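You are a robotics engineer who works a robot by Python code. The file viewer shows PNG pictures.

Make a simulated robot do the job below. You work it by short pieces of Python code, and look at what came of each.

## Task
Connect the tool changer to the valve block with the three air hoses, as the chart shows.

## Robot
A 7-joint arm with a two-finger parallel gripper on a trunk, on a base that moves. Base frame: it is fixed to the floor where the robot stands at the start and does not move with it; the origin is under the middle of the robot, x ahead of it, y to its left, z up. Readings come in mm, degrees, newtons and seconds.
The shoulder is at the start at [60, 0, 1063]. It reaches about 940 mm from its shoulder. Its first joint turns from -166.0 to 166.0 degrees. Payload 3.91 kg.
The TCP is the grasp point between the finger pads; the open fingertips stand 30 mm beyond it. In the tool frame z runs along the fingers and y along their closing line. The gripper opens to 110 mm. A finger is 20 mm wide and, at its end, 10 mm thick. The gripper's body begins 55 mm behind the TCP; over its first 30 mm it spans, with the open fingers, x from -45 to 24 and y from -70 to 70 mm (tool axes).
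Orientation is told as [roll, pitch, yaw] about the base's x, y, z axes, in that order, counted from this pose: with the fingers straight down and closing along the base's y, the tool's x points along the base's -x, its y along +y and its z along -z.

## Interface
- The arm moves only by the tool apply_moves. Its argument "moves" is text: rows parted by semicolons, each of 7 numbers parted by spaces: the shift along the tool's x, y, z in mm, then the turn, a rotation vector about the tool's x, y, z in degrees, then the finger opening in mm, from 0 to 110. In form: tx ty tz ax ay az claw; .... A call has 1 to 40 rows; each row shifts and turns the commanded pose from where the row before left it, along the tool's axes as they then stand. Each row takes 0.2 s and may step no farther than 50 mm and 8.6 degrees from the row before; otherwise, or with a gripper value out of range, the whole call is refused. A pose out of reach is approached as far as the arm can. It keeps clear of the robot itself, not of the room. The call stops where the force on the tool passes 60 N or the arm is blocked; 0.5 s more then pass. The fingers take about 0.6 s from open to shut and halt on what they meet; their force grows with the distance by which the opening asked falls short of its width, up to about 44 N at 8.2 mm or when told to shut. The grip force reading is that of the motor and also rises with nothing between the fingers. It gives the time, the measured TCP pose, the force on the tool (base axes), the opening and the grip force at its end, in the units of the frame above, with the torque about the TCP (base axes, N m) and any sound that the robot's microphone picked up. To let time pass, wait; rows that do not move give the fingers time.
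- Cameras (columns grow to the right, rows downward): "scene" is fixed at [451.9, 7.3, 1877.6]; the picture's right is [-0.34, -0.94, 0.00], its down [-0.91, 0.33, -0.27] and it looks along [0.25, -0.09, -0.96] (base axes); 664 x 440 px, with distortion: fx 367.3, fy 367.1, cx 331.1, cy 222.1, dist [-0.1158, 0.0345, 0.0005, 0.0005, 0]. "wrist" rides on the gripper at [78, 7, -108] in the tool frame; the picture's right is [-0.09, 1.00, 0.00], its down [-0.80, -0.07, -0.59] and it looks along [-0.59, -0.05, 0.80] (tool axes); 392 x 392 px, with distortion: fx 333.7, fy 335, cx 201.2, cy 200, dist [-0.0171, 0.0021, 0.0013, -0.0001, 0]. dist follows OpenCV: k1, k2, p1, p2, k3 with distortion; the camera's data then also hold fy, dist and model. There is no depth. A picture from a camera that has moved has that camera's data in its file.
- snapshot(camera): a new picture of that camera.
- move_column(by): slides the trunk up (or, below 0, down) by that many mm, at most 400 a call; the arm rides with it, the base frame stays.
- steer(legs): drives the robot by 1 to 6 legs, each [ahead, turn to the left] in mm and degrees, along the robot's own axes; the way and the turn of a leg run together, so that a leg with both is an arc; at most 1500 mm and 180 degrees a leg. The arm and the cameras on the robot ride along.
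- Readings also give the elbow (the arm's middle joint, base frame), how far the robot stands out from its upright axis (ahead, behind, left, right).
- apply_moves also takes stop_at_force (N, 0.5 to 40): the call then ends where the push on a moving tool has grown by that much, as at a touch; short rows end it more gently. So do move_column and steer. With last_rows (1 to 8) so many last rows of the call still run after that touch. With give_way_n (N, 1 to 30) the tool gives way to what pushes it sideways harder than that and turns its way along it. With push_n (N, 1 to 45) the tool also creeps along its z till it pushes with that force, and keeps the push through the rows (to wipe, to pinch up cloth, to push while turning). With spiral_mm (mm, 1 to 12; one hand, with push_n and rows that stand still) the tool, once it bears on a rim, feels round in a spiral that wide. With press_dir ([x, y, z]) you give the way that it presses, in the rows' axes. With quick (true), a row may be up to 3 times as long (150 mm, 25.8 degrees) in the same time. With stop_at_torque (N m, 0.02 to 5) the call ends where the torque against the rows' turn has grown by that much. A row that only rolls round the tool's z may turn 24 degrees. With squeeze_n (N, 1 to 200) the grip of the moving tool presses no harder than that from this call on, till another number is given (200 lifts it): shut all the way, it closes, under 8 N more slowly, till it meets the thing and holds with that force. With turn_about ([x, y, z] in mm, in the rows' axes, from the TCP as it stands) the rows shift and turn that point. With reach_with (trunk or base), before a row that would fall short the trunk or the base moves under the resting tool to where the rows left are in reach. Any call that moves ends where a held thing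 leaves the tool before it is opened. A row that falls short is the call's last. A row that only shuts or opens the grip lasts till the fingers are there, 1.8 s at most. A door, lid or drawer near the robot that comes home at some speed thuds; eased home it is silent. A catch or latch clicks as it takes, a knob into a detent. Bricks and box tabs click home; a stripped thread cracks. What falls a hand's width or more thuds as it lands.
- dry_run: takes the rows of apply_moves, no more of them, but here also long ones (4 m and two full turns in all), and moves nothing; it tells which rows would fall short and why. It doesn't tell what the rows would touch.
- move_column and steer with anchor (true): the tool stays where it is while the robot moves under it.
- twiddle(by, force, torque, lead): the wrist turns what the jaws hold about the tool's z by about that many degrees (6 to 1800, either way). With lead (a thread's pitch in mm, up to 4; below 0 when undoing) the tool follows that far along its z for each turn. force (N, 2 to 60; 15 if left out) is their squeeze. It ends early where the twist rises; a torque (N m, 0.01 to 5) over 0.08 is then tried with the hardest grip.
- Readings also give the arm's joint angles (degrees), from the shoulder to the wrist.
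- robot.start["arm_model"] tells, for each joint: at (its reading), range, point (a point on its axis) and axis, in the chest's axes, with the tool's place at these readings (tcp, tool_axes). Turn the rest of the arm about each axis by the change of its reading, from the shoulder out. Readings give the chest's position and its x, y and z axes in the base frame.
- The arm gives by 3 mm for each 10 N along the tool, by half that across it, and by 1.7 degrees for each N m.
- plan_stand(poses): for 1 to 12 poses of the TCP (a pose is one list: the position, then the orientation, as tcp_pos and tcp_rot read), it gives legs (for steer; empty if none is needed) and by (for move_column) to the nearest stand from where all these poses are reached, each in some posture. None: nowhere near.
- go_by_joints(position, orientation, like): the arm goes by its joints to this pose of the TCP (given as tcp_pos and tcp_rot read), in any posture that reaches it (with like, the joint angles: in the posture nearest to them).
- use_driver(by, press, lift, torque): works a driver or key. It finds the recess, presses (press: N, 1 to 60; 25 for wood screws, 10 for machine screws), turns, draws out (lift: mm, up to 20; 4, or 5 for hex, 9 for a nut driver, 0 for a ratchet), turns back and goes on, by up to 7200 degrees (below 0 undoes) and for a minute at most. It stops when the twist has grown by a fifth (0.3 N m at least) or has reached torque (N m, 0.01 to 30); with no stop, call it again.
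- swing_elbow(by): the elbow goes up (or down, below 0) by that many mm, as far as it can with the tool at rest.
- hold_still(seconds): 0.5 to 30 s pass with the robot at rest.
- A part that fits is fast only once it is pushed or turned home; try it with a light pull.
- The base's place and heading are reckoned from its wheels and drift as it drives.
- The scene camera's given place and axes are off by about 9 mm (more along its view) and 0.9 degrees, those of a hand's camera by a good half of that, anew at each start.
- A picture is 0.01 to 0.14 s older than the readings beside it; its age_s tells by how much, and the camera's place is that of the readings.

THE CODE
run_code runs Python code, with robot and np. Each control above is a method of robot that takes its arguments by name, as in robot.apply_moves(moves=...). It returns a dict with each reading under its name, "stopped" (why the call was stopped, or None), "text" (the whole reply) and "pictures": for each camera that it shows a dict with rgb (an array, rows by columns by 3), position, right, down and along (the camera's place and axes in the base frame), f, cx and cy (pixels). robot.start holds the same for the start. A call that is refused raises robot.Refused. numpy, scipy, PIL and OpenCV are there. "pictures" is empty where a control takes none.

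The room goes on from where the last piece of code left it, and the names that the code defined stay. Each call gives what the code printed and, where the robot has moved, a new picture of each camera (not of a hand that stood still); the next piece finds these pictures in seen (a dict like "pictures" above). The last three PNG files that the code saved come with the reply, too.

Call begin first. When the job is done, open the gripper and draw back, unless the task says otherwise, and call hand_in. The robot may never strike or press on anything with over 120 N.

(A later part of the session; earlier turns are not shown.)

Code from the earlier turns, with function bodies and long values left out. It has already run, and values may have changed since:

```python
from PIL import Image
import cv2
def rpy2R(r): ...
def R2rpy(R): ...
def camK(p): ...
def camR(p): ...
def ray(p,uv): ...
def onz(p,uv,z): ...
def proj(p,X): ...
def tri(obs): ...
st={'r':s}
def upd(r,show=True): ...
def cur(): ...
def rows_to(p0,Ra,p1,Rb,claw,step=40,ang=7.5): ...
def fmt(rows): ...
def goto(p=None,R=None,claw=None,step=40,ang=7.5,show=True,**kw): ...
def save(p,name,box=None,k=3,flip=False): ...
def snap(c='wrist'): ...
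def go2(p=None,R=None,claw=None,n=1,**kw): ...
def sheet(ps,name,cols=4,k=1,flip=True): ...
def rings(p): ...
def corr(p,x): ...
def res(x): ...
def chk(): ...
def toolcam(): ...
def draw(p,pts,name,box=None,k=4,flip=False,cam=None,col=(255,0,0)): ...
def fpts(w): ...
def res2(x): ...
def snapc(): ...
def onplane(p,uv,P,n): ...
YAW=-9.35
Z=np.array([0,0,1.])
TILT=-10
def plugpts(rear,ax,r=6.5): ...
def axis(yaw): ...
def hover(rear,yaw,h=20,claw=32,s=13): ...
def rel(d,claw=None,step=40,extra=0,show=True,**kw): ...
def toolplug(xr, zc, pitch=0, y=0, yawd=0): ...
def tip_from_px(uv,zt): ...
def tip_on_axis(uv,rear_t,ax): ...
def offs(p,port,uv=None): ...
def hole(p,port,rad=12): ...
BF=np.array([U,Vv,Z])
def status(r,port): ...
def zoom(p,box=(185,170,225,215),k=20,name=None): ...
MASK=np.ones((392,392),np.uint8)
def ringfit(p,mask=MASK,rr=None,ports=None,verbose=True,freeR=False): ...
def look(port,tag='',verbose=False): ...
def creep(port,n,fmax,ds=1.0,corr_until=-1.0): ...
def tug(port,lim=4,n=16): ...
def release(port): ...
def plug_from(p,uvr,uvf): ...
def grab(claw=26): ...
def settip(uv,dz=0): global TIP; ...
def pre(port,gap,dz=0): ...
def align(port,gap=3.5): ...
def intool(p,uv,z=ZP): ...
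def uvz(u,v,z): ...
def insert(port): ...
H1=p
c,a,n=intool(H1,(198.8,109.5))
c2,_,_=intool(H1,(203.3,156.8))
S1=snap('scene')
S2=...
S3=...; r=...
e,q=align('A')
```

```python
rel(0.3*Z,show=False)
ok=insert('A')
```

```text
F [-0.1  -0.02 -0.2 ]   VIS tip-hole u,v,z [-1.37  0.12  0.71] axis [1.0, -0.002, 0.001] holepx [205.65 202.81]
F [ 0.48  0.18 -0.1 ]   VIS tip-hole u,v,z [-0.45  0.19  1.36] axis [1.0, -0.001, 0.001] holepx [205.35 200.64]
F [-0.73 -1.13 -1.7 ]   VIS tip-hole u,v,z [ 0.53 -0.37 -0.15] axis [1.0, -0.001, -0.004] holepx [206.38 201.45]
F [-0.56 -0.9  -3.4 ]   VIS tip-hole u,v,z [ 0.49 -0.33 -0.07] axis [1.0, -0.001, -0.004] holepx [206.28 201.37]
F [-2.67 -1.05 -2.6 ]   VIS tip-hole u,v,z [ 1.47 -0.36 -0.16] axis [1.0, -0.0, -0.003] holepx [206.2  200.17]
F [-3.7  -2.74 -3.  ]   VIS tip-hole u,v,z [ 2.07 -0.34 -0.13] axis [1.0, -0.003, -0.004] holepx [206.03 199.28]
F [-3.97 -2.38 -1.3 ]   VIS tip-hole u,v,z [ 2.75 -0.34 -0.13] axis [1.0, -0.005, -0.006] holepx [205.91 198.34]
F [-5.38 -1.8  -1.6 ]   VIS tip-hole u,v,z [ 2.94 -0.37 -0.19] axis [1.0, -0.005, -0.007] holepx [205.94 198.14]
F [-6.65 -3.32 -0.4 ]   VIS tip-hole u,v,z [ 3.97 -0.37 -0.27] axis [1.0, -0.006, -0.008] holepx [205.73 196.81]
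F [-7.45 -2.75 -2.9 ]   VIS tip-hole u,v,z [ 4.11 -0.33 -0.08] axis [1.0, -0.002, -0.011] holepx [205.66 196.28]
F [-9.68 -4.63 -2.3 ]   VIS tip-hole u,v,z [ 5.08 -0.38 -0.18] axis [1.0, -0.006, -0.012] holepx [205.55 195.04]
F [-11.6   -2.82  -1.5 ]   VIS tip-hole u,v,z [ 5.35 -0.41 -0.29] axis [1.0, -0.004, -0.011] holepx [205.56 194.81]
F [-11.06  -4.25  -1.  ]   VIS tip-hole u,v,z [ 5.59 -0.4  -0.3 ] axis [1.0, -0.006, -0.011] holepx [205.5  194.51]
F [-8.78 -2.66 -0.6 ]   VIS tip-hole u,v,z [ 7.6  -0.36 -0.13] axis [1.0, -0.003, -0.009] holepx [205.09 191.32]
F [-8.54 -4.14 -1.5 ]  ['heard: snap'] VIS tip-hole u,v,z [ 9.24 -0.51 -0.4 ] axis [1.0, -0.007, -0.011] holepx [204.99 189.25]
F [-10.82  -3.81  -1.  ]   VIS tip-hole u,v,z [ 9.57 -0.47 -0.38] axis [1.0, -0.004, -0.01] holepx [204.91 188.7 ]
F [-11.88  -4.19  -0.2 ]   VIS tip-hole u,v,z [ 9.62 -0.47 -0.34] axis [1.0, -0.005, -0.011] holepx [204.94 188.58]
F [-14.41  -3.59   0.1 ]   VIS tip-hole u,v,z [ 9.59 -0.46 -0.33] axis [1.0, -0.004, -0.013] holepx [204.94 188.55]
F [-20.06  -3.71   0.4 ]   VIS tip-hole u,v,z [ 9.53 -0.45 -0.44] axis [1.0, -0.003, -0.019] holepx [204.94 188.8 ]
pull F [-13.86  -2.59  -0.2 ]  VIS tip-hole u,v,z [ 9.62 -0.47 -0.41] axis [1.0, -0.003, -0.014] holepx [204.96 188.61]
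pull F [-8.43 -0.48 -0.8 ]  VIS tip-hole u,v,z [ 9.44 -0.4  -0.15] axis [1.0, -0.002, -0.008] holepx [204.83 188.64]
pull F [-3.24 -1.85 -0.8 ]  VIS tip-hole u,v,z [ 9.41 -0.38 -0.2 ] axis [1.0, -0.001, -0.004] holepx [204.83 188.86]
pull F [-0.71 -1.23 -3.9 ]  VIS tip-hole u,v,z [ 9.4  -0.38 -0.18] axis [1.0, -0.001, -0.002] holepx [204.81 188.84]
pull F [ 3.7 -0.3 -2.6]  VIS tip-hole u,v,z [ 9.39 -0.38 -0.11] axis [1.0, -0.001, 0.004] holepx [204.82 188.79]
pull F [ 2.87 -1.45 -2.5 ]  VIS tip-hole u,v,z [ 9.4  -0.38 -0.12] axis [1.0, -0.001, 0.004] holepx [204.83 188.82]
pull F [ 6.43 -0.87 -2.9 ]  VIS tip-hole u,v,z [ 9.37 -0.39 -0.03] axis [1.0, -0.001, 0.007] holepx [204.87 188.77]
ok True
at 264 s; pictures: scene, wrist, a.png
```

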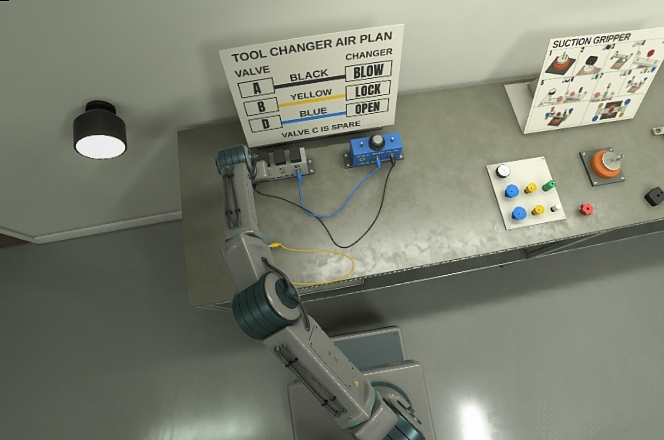

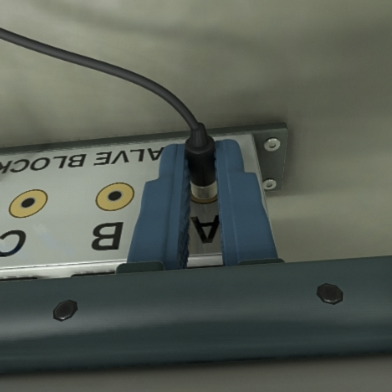

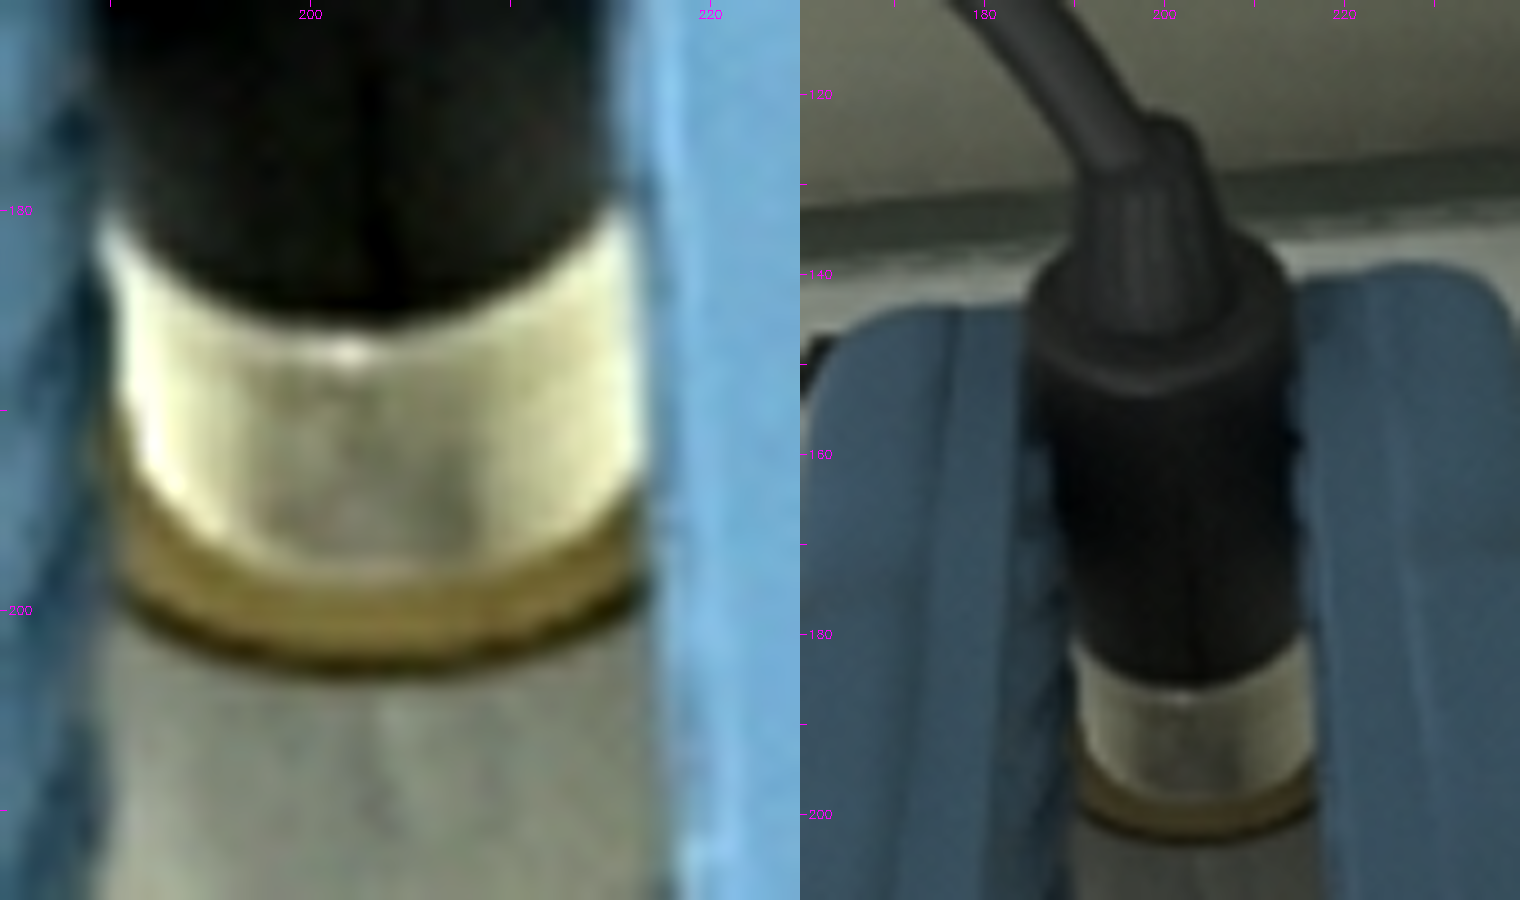

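```python
release('A')
goto([640,90,1000],[0,0,-10],claw=110);goto([630,90,975],[0,15,-10]);A2=snapc();draw(A2,[],'a.png',k=4,box=(0,20,392,270))
print(st['r']['joint angles'],st['r']['elbow'])
```

```text
before release F [-3.59 -1.6   0.1 ] VIS tip-hole u,v,z [ 9.77 -0.53 -0.31] axis [1.0, -0.003, -0.004] holepx [205.05 188.43]
t 268.9 pos [899.1, 81.6, 924.4] rot [-0.3, -10.2, -9.3] F [-0.2, -0.1, 1.1] T [-0.01, -0.01, -0.03] w 26.6 gf 0.0 stop None []
t 269.8 pos [894.9, 84.2, 946.8] rot [-0.3, -10.2, -9.3] F [0.1, 0.6, -0.2] T [0.03, -0.03, -0.02] w 26.6 gf 0.0 stop None []
t 270.9 pos [865.8, 87.8, 994.9] rot [-0.3, -10.4, -9.4] F [0.8, 1.1, 0.5] T [-0.01, -0.01, -0.04] w 26.6 gf 0.0 stop None []
t 272.6 pos [637.7, 91.5, 1001.4] rot [0.1, -0.5, -9.6] F [-0.2, 0.1, 0.0] T [0.0, 0.03, -0.01] w 109.7 gf 0.1 stop None []
t 273.6 pos [629.5, 89.1, 973.8] rot [0.2, 15.4, -10.1] F [0.0, 0.0, -0.3] T [0.01, -0.02, 0.01] w 109.7 gf 0.1 stop None []
[-51.4, 32.3, -36.0, 104.9, 25.3, 66.0, 3.0] [394.7, 97.2, 1366.0]
at 274 s; pictures: scene, wrist, a.png
```

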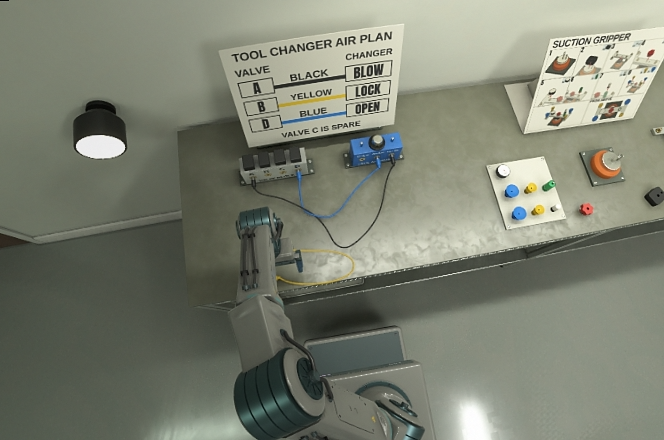

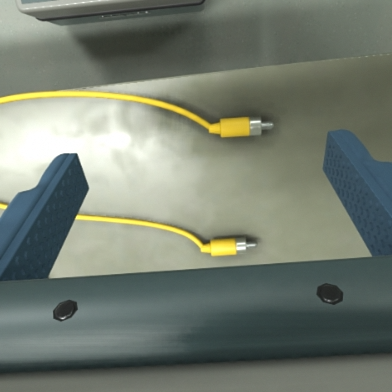

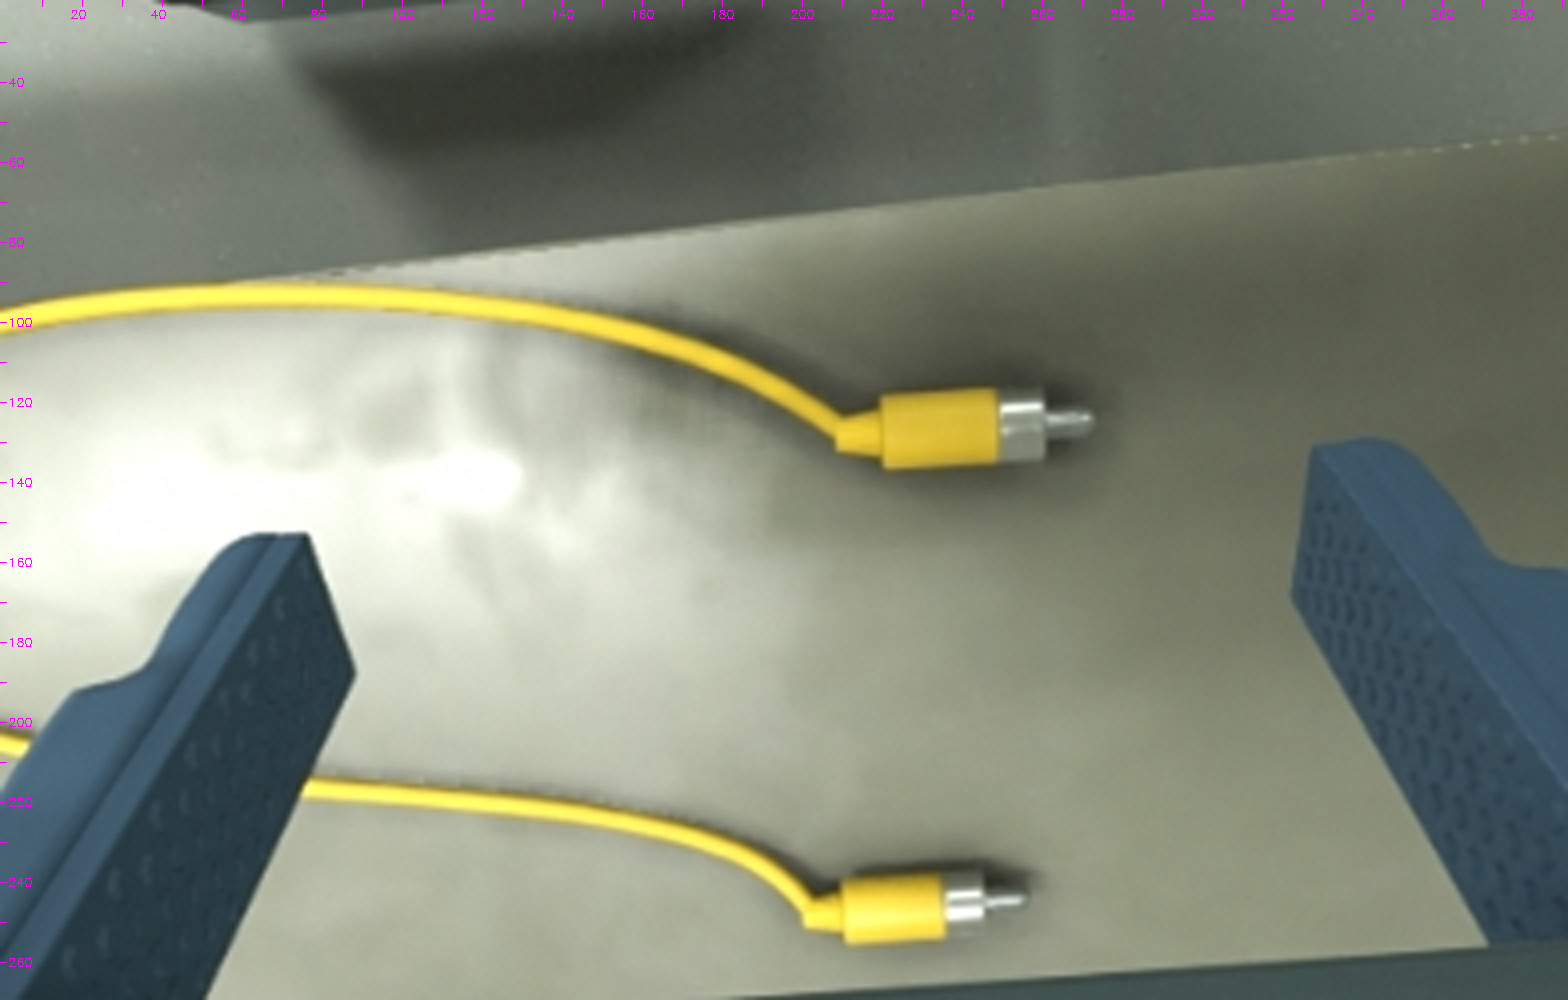

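```python
yn,yny=plug_from(A2,(220.2,127.2),(260.5,125));yf,yfy=plug_from(A2,(210.3,247.3),(245.5,245.2))
print(BF@yn,BF@yf,'edge',BF@onz(A2,(200,73),852.5),BF@onz(A2,(60,90),852.5))
goto([yn[0],yn[1],960],[0,TILT,yny],claw=40)
hover(yn,yny,h=22,claw=26,s=14)
p=snapc();draw(p,proj(p,plugpts(yn,axis(yny))),'a.png',box=(130,60,290,210),k=6);H1=p
print(st['r']['joint angles'])
```

```text
rear [624.09 101.64 859.  ] len 28.3 yaw 77.9
rear [714.47  70.32 859.  ] len 28.3 yaw 79.0
[599.29 201.68 859.  ] [693.55 185.46 859.  ] edge [562.21 191.23 852.5 ] [562.54  91.75 852.5 ]
t 276.6 pos [625.2, 101.7, 960.1] rot [0.0, -9.6, 77.8] F [0.0, -0.3, -0.8] T [-0.01, 0.02, 0.0] w 39.6 gf 0.0 stop None []
t 277.9 pos [626.0, 110.1, 905.5] rot [-0.1, -10.1, 77.8] F [0.5, 0.4, 0.3] T [0.0, 0.0, 0.05] w 25.7 gf 0.1 stop None []
[-33.8, 27.9, -9.7, 119.9, 27.2, 30.6, -86.0]
at 278 s; pictures: scene, wrist, a.png
```

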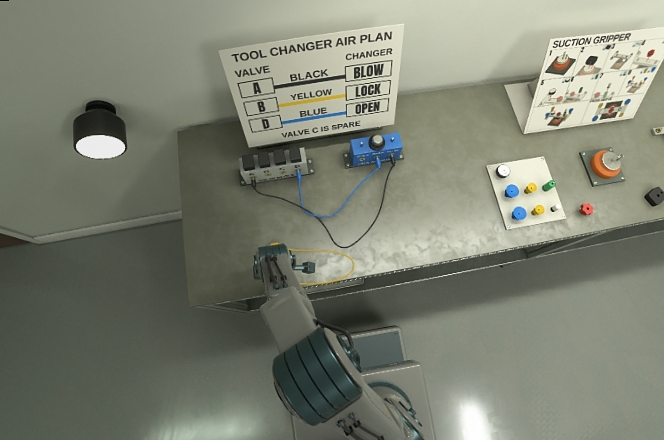

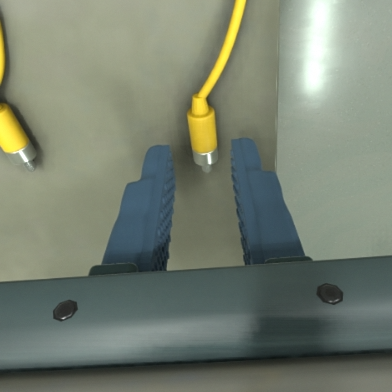

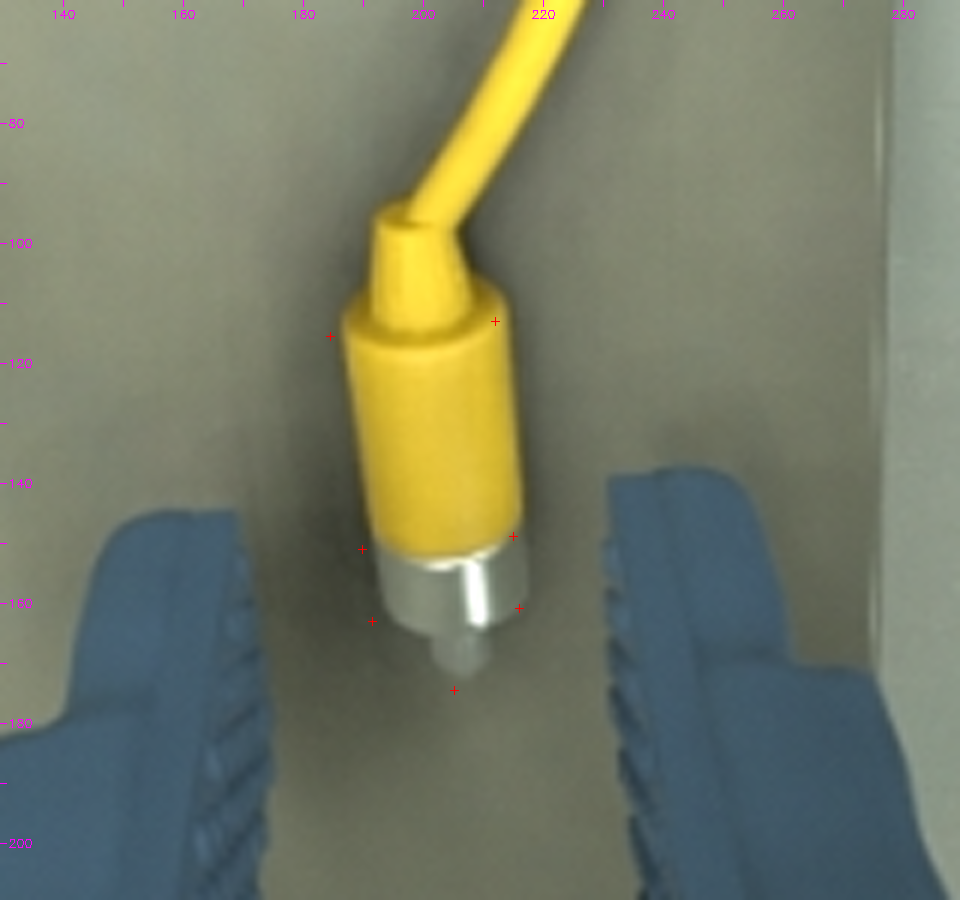

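```python
c,a,n=intool(H1,(200.3,111.5));c2,_,_=intool(H1,(205.2,158.5));print(c,c2)
rel((c[0]+13.3)*a+0.5*(c[1]+c2[1])*n,claw=24,extra=2)
G=grab(claw=24)
r=goto(uvz(665,275,892),[0,-10,60],step=8,ang=3,stop_at_force=4)
```

```text
[-13.     1.02  22.48] [15.1   0.89 22.48]
t 278.6 pos [624.5, 111.7, 904.6] rot [-0.1, -10.0, 77.8] F [0.7, 0.0, -0.2] T [-0.01, 0.0, 0.01] w 24.3 gf 0.1 stop None []
t 279.7 pos [625.7, 110.9, 886.7] rot [-0.1, -10.0, 77.7] F [0.3, -0.5, 0.3] T [0.02, 0.04, 0.01] w 24.3 gf 0.1 stop None []
t 282.0 pos [625.0, 112.6, 880.9] rot [-0.1, -10.0, 77.7] F [0.6, -0.6, 0.5] T [-0.01, 0.03, -0.02] w 24.3 gf 0.1 stop stopped in row 9: the force on the tool changed by as much as was asked; the commanded pose now lies on the row's line, as far along as the tool got []
t 283.9 pos [625.5, 112.8, 880.9] rot [-0.1, -10.0, 77.7] F [-0.5, -0.6, 0.6] T [0.01, 0.02, -0.03] w 11.6 gf 44.2 stop None []
t 285.0 pos [626.8, 111.3, 900.5] rot [-0.1, -10.0, 77.8] F [-0.3, -0.4, -0.2] T [0.01, 0.01, -0.01] w 11.6 gf 44.5 stop None []
t 289.1 pos [699.4, 163.5, 892.2] rot [0.4, -10.2, 60.3] F [-0.9, -0.4, -1.4] T [-0.01, 0.01, -0.01] w 11.6 gf 43.9 stop None []
at 289 s; pictures: scene, wrist, a.png
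```

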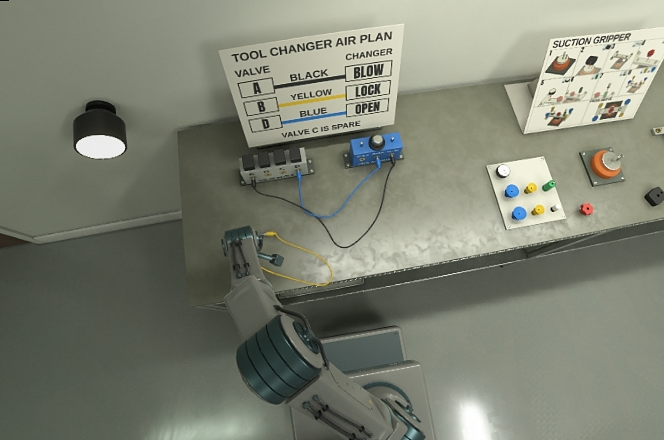

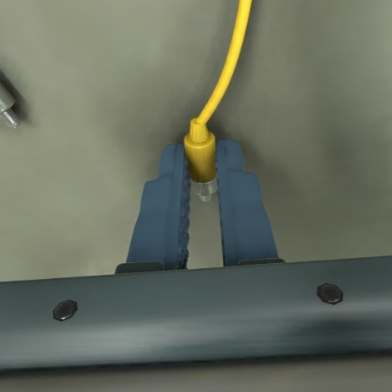

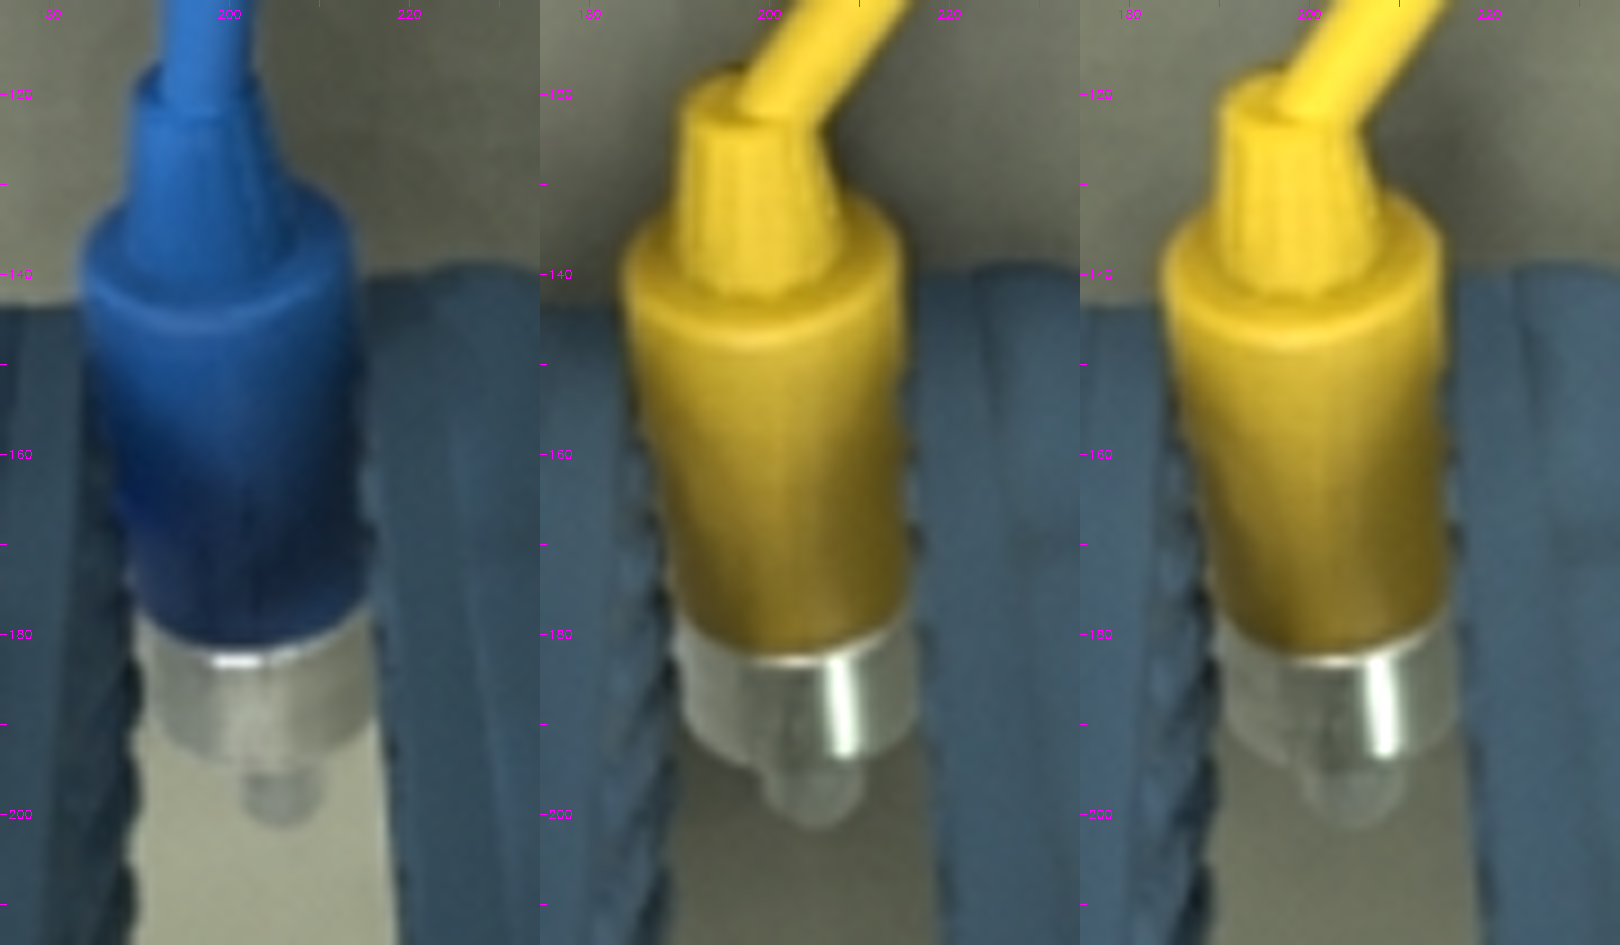

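```python
r=goto(uvz(705,290,890),[0,-10,50],step=8,ang=3,stop_at_force=4)
rel([0,0,-14],step=1,stop_at_force=2.5)
rel([0,0,0.4],show=False)
rel([0,0,0],claw=15,extra=1,show=False);rel([0,0,0],claw=18,extra=2,show=False);upd(robot.hold_still(seconds=1))
rel([0,0,0],claw=24,extra=1,show=False)
rel([0,0,60],step=10)
goto(uvz(710,230,985),[0,15,-10],claw=110);A2=snapc();draw(A2,[],'a.png',k=4,box=(0,20,392,270))
```

```text
t 291.8 pos [742.7, 172.4, 889.5] rot [0.0, -10.0, 49.9] F [0.9, 0.0, 0.3] T [0.0, -0.01, -0.03] w 11.6 gf 44.0 stop None []
t 294.8 pos [744.4, 172.1, 880.2] rot [0.0, -10.0, 49.9] F [0.7, 0.3, 0.8] T [0.0, 0.02, 0.02] w 11.6 gf 43.6 stop stopped in row 12: the force on the tool changed by as much as was asked; the commanded pose now lies on the row's line, as far along as the tool got []
t 297.5 pos [743.6, 171.8, 883.0] rot [0.1, -10.0, 50.0] F [-0.5, 0.0, -1.0] T [0.01, -0.05, -0.01] w 17.8 gf 0.0 stop None []
t 299.9 pos [741.7, 170.8, 941.0] rot [-0.1, -10.0, 49.9] F [-0.1, 0.5, 0.9] T [0.01, 0.0, -0.03] w 23.7 gf 0.0 stop None []
t 302.2 pos [738.6, 111.4, 985.3] rot [-0.4, 14.8, -10.5] F [-0.1, 0.6, -0.5] T [0.01, -0.02, -0.01] w 110.0 gf 0.1 stop None []
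at 302 s; pictures: scene, wrist, a.png
```

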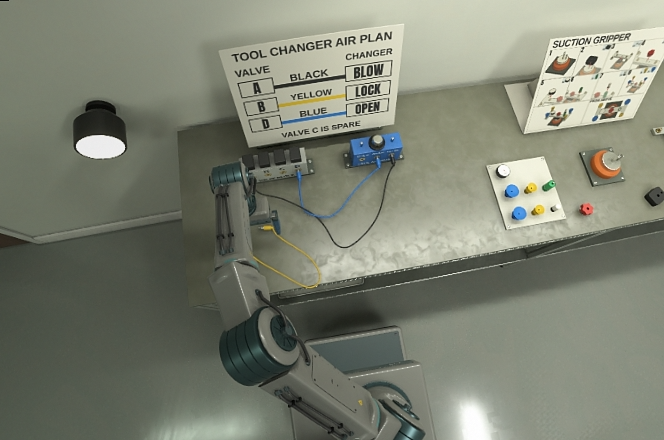

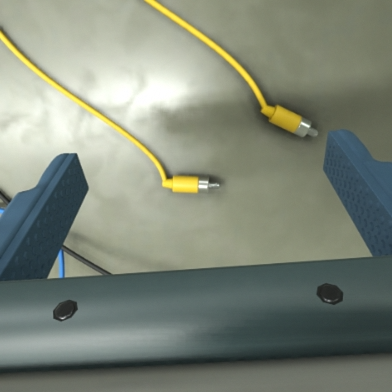

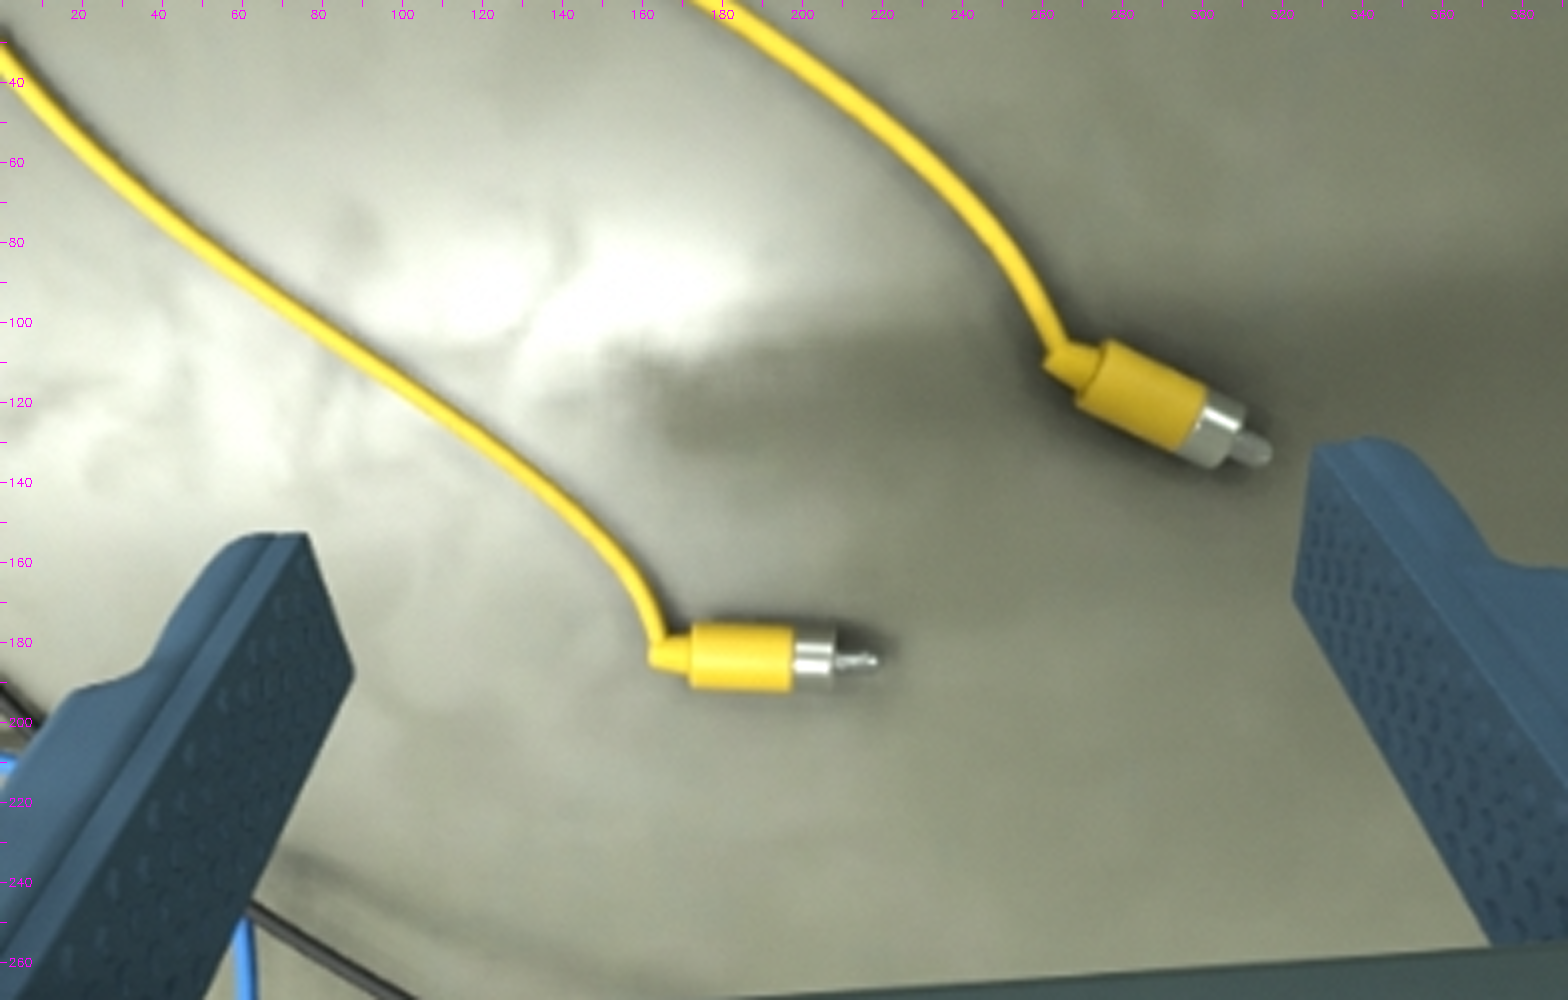

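```python
yf,yfy=plug_from(A2,(172,183),(207.8,184.5));print(BF@yf)
goto([yf[0],yf[1],960],[0,TILT,yfy],claw=40)
hover(yf,yfy,h=22,claw=26,s=14)
p=snapc();draw(p,proj(p,plugpts(yf,axis(yfy))),'a.png',box=(130,60,290,210),k=6);H1=p
```

```text
rear [769.3   76.63 859.  ] len 28.1 yaw 72.2
[746.63 200.6  859.  ]
t 305.0 pos [770.4, 78.0, 959.7] rot [0.2, -10.5, 72.4] F [-0.2, 0.3, -0.2] T [0.0, -0.01, -0.03] w 39.7 gf 0.1 stop None []
t 306.4 pos [771.0, 86.3, 904.4] rot [-0.3, -10.1, 72.0] F [0.9, -0.8, 0.2] T [0.0, -0.01, 0.01] w 25.7 gf 0.0 stop None []
at 306 s; pictures: scene, wrist, a.png
```

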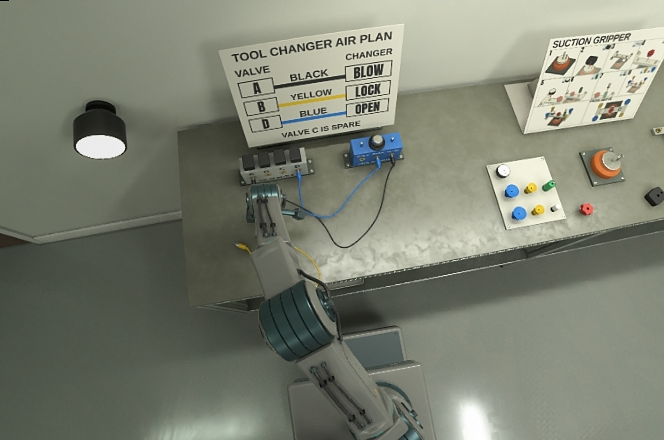

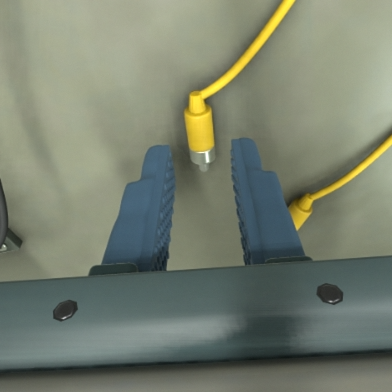

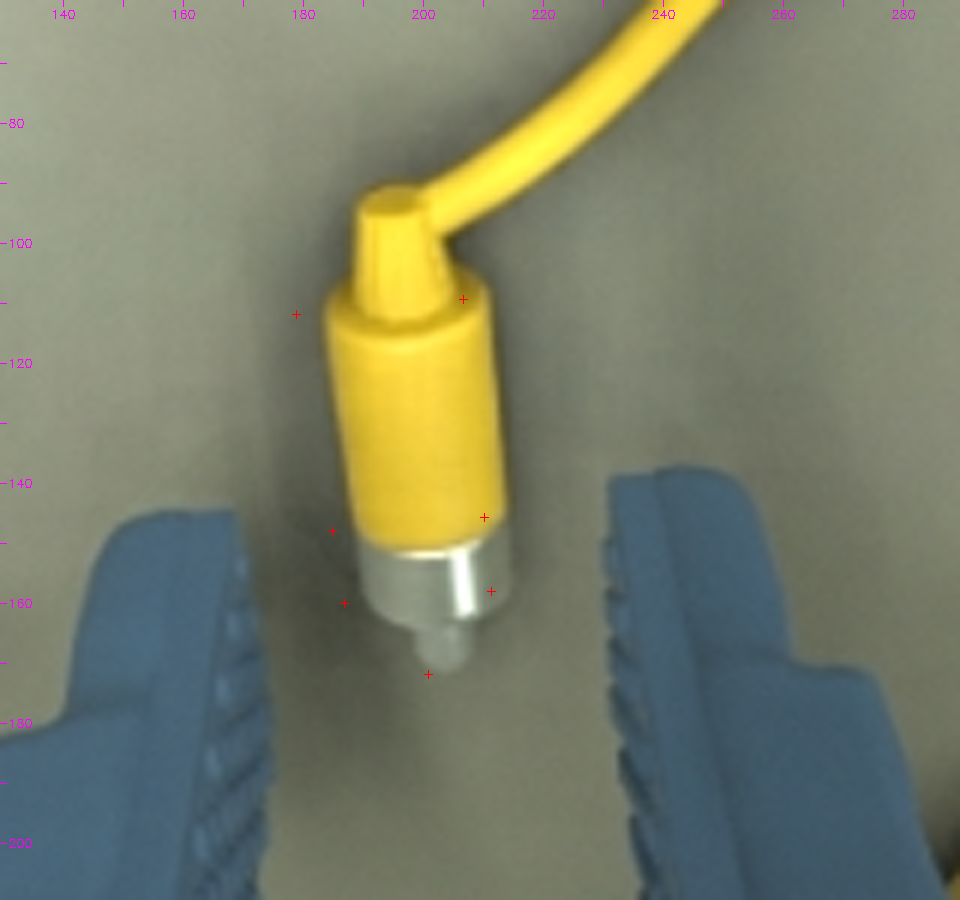

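```python
c,a,n=intool(H1,(197.3,110));c2,_,_=intool(H1,(202.3,157));print(c,c2)
rel((c[0]+13.0)*a+0.5*(c[1]+c2[1])*n,claw=24,extra=2)
G=grab(claw=24)
r=goto(uvz(775,190,955),[0,-10,50],step=8,ang=3,stop_at_force=4);S1=snap('scene')
if not r['stopped']: r=goto(uvz(800,60,960),[0,-10,10],step=10,ang=3,stop_at_force=4);S2=snap('scene')
Image.fromarray(np.hstack([draw(x,[],None,box=(210,140,410,310),k=3) for x in (S1,S2)])).save('b.png')
```

```text
[-13.72  -0.4   22.88] [14.18 -0.66 22.88]
t 307.2 pos [771.8, 85.5, 903.4] rot [-0.3, -10.1, 72.0] F [0.3, 0.0, 1.0] T [-0.02, -0.03, 0.0] w 23.5 gf 0.0 stop None []
t 308.4 pos [773.2, 85.1, 887.8] rot [-0.3, -10.1, 72.0] F [1.1, 0.4, -0.3] T [0.0, 0.0, -0.02] w 23.5 gf 0.1 stop None []
t 310.6 pos [773.3, 85.4, 880.1] rot [-0.3, -10.1, 72.0] F [-0.3, 0.0, 1.1] T [0.01, 0.0, 0.0] w 23.5 gf 0.1 stop stopped in row 9: the force on the tool changed by as much as was asked; the commanded pose now lies on the row's line, as far along as the tool got []
t 312.5 pos [773.4, 85.6, 880.1] rot [-0.3, -10.0, 72.0] F [-0.6, -0.4, 0.1] T [-0.02, 0.02, -0.03] w 11.8 gf 44.3 stop None []
t 313.7 pos [771.4, 86.5, 902.5] rot [-0.3, -10.0, 72.0] F [-0.4, 0.2, -0.5] T [-0.01, 0.0, 0.0] w 11.8 gf 43.9 stop None []
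t 316.6 pos [795.2, 60.6, 954.1] rot [-0.3, -9.9, 50.2] F [-1.1, -0.5, -0.5] T [-0.03, 0.0, 0.0] w 11.8 gf 44.2 stop None []
t 322.4 pos [799.8, -70.4, 960.9] rot [0.1, -9.9, 9.9] F [0.1, 0.3, 0.2] T [-0.03, -0.03, 0.03] w 11.8 gf 43.9 stop None []
at 323 s; pictures: scene, wrist, a.png, b.png
```

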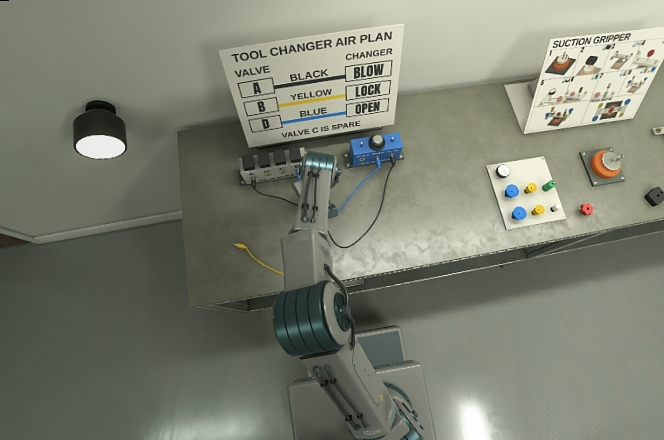

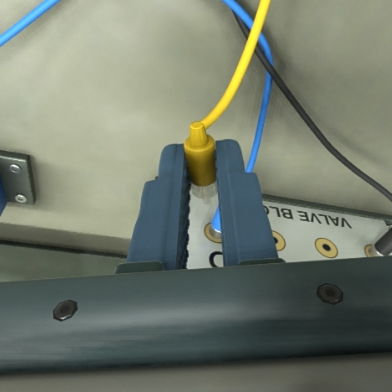

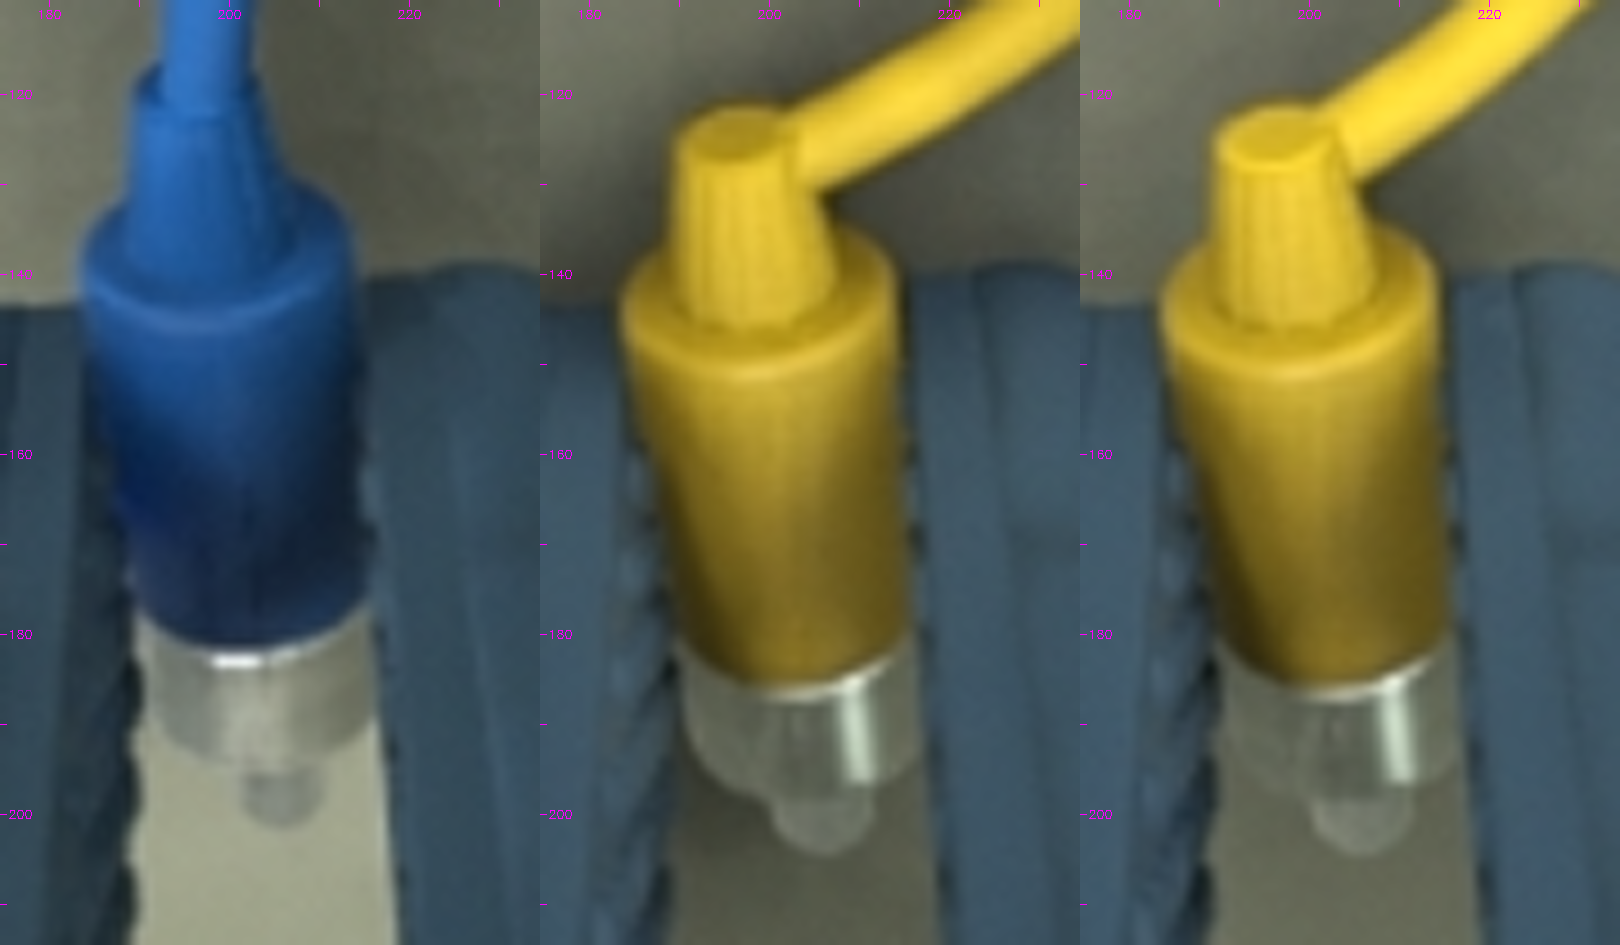

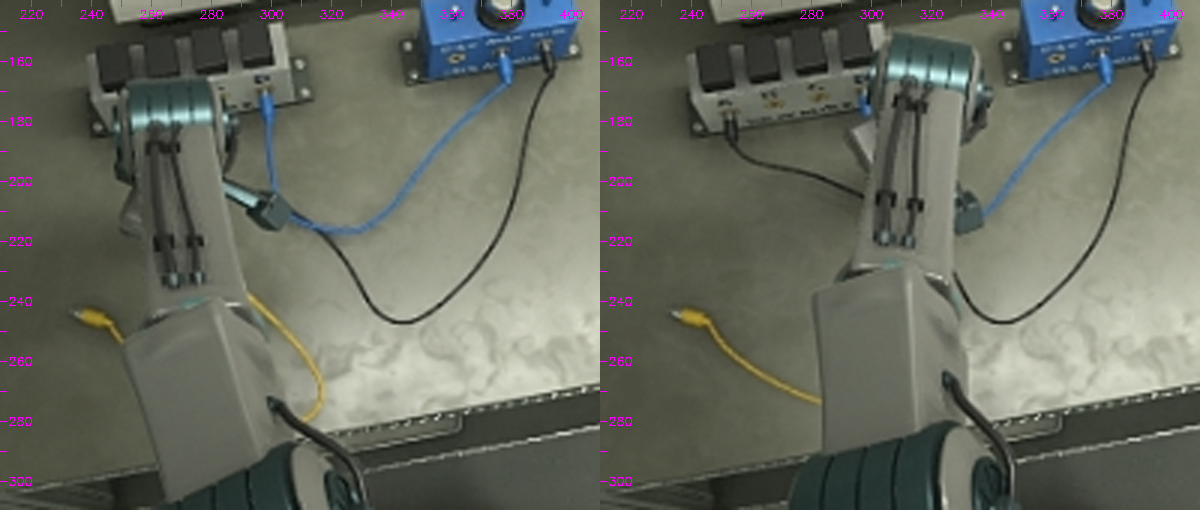

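```python
settip((205.8,202.0),dz=0.0)
r=goto(uvz(835,-90,958),[0,-10.4,YAW],step=10,ang=3,stop_at_force=4)
if not r['stopped']: pre('LOCK',12,dz=20)
```

```text
TIP [-23.83  -0.18  27.4 ]
t 329.3 pos [809.3, -225.3, 956.6] rot [0.1, -10.5, -9.4] F [0.4, 0.1, -0.5] T [0.01, 0.0, 0.0] w 11.7 gf 43.5 stop None []
t 331.1 pos [824.9, -232.0, 946.6] rot [-0.3, -10.0, -9.1] F [0.2, 0.3, 0.1] T [0.0, -0.01, -0.02] w 11.7 gf 43.8 stop None []
at 331 s; pictures: scene, wrist
```

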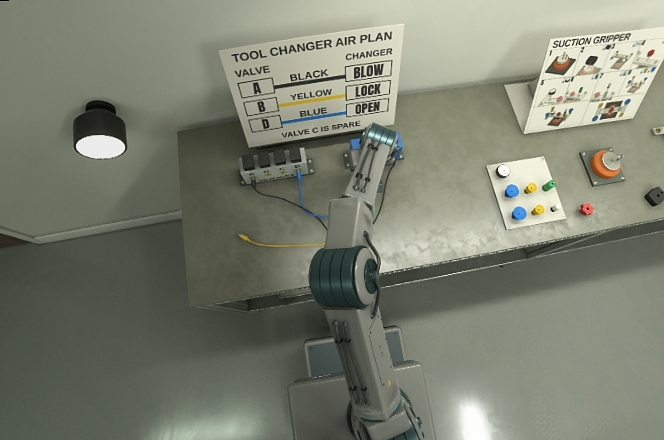

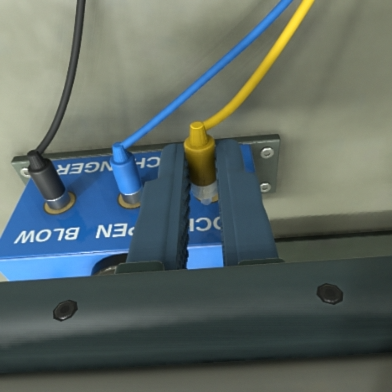

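```python
pre('LOCK',10)
e,q=align('LOCK')
Image.fromarray(np.hstack([zoom(q),draw(q,[],None,box=(160,110,240,210),k=9)])).save('a.png')
```

```text
t 333.4 pos [825.5, -232.0, 925.7] rot [0.2, -10.6, -9.3] F [0.2, 0.0, 0.7] T [0.04, 0.01, -0.01] w 11.7 gf 44.3 stop None []
  ringfit n {'BLOW': 35, 'OPEN': 15, 'LOCK': 28} shift [-0.26 -0.92  0.11] mad 0.054 R 8.74
 VIS tip-hole u,v,z [-11.1   -0.22   0.5 ] axis [1.0, 0.002, 0.001] holepx [207.96 215.68]
 VIS tip-hole u,v,z [-3.92  0.16  0.17] axis [1.0, 0.001, -0.0] holepx [206.11 207.08]
at 334 s; pictures: scene, wrist, a.png
```

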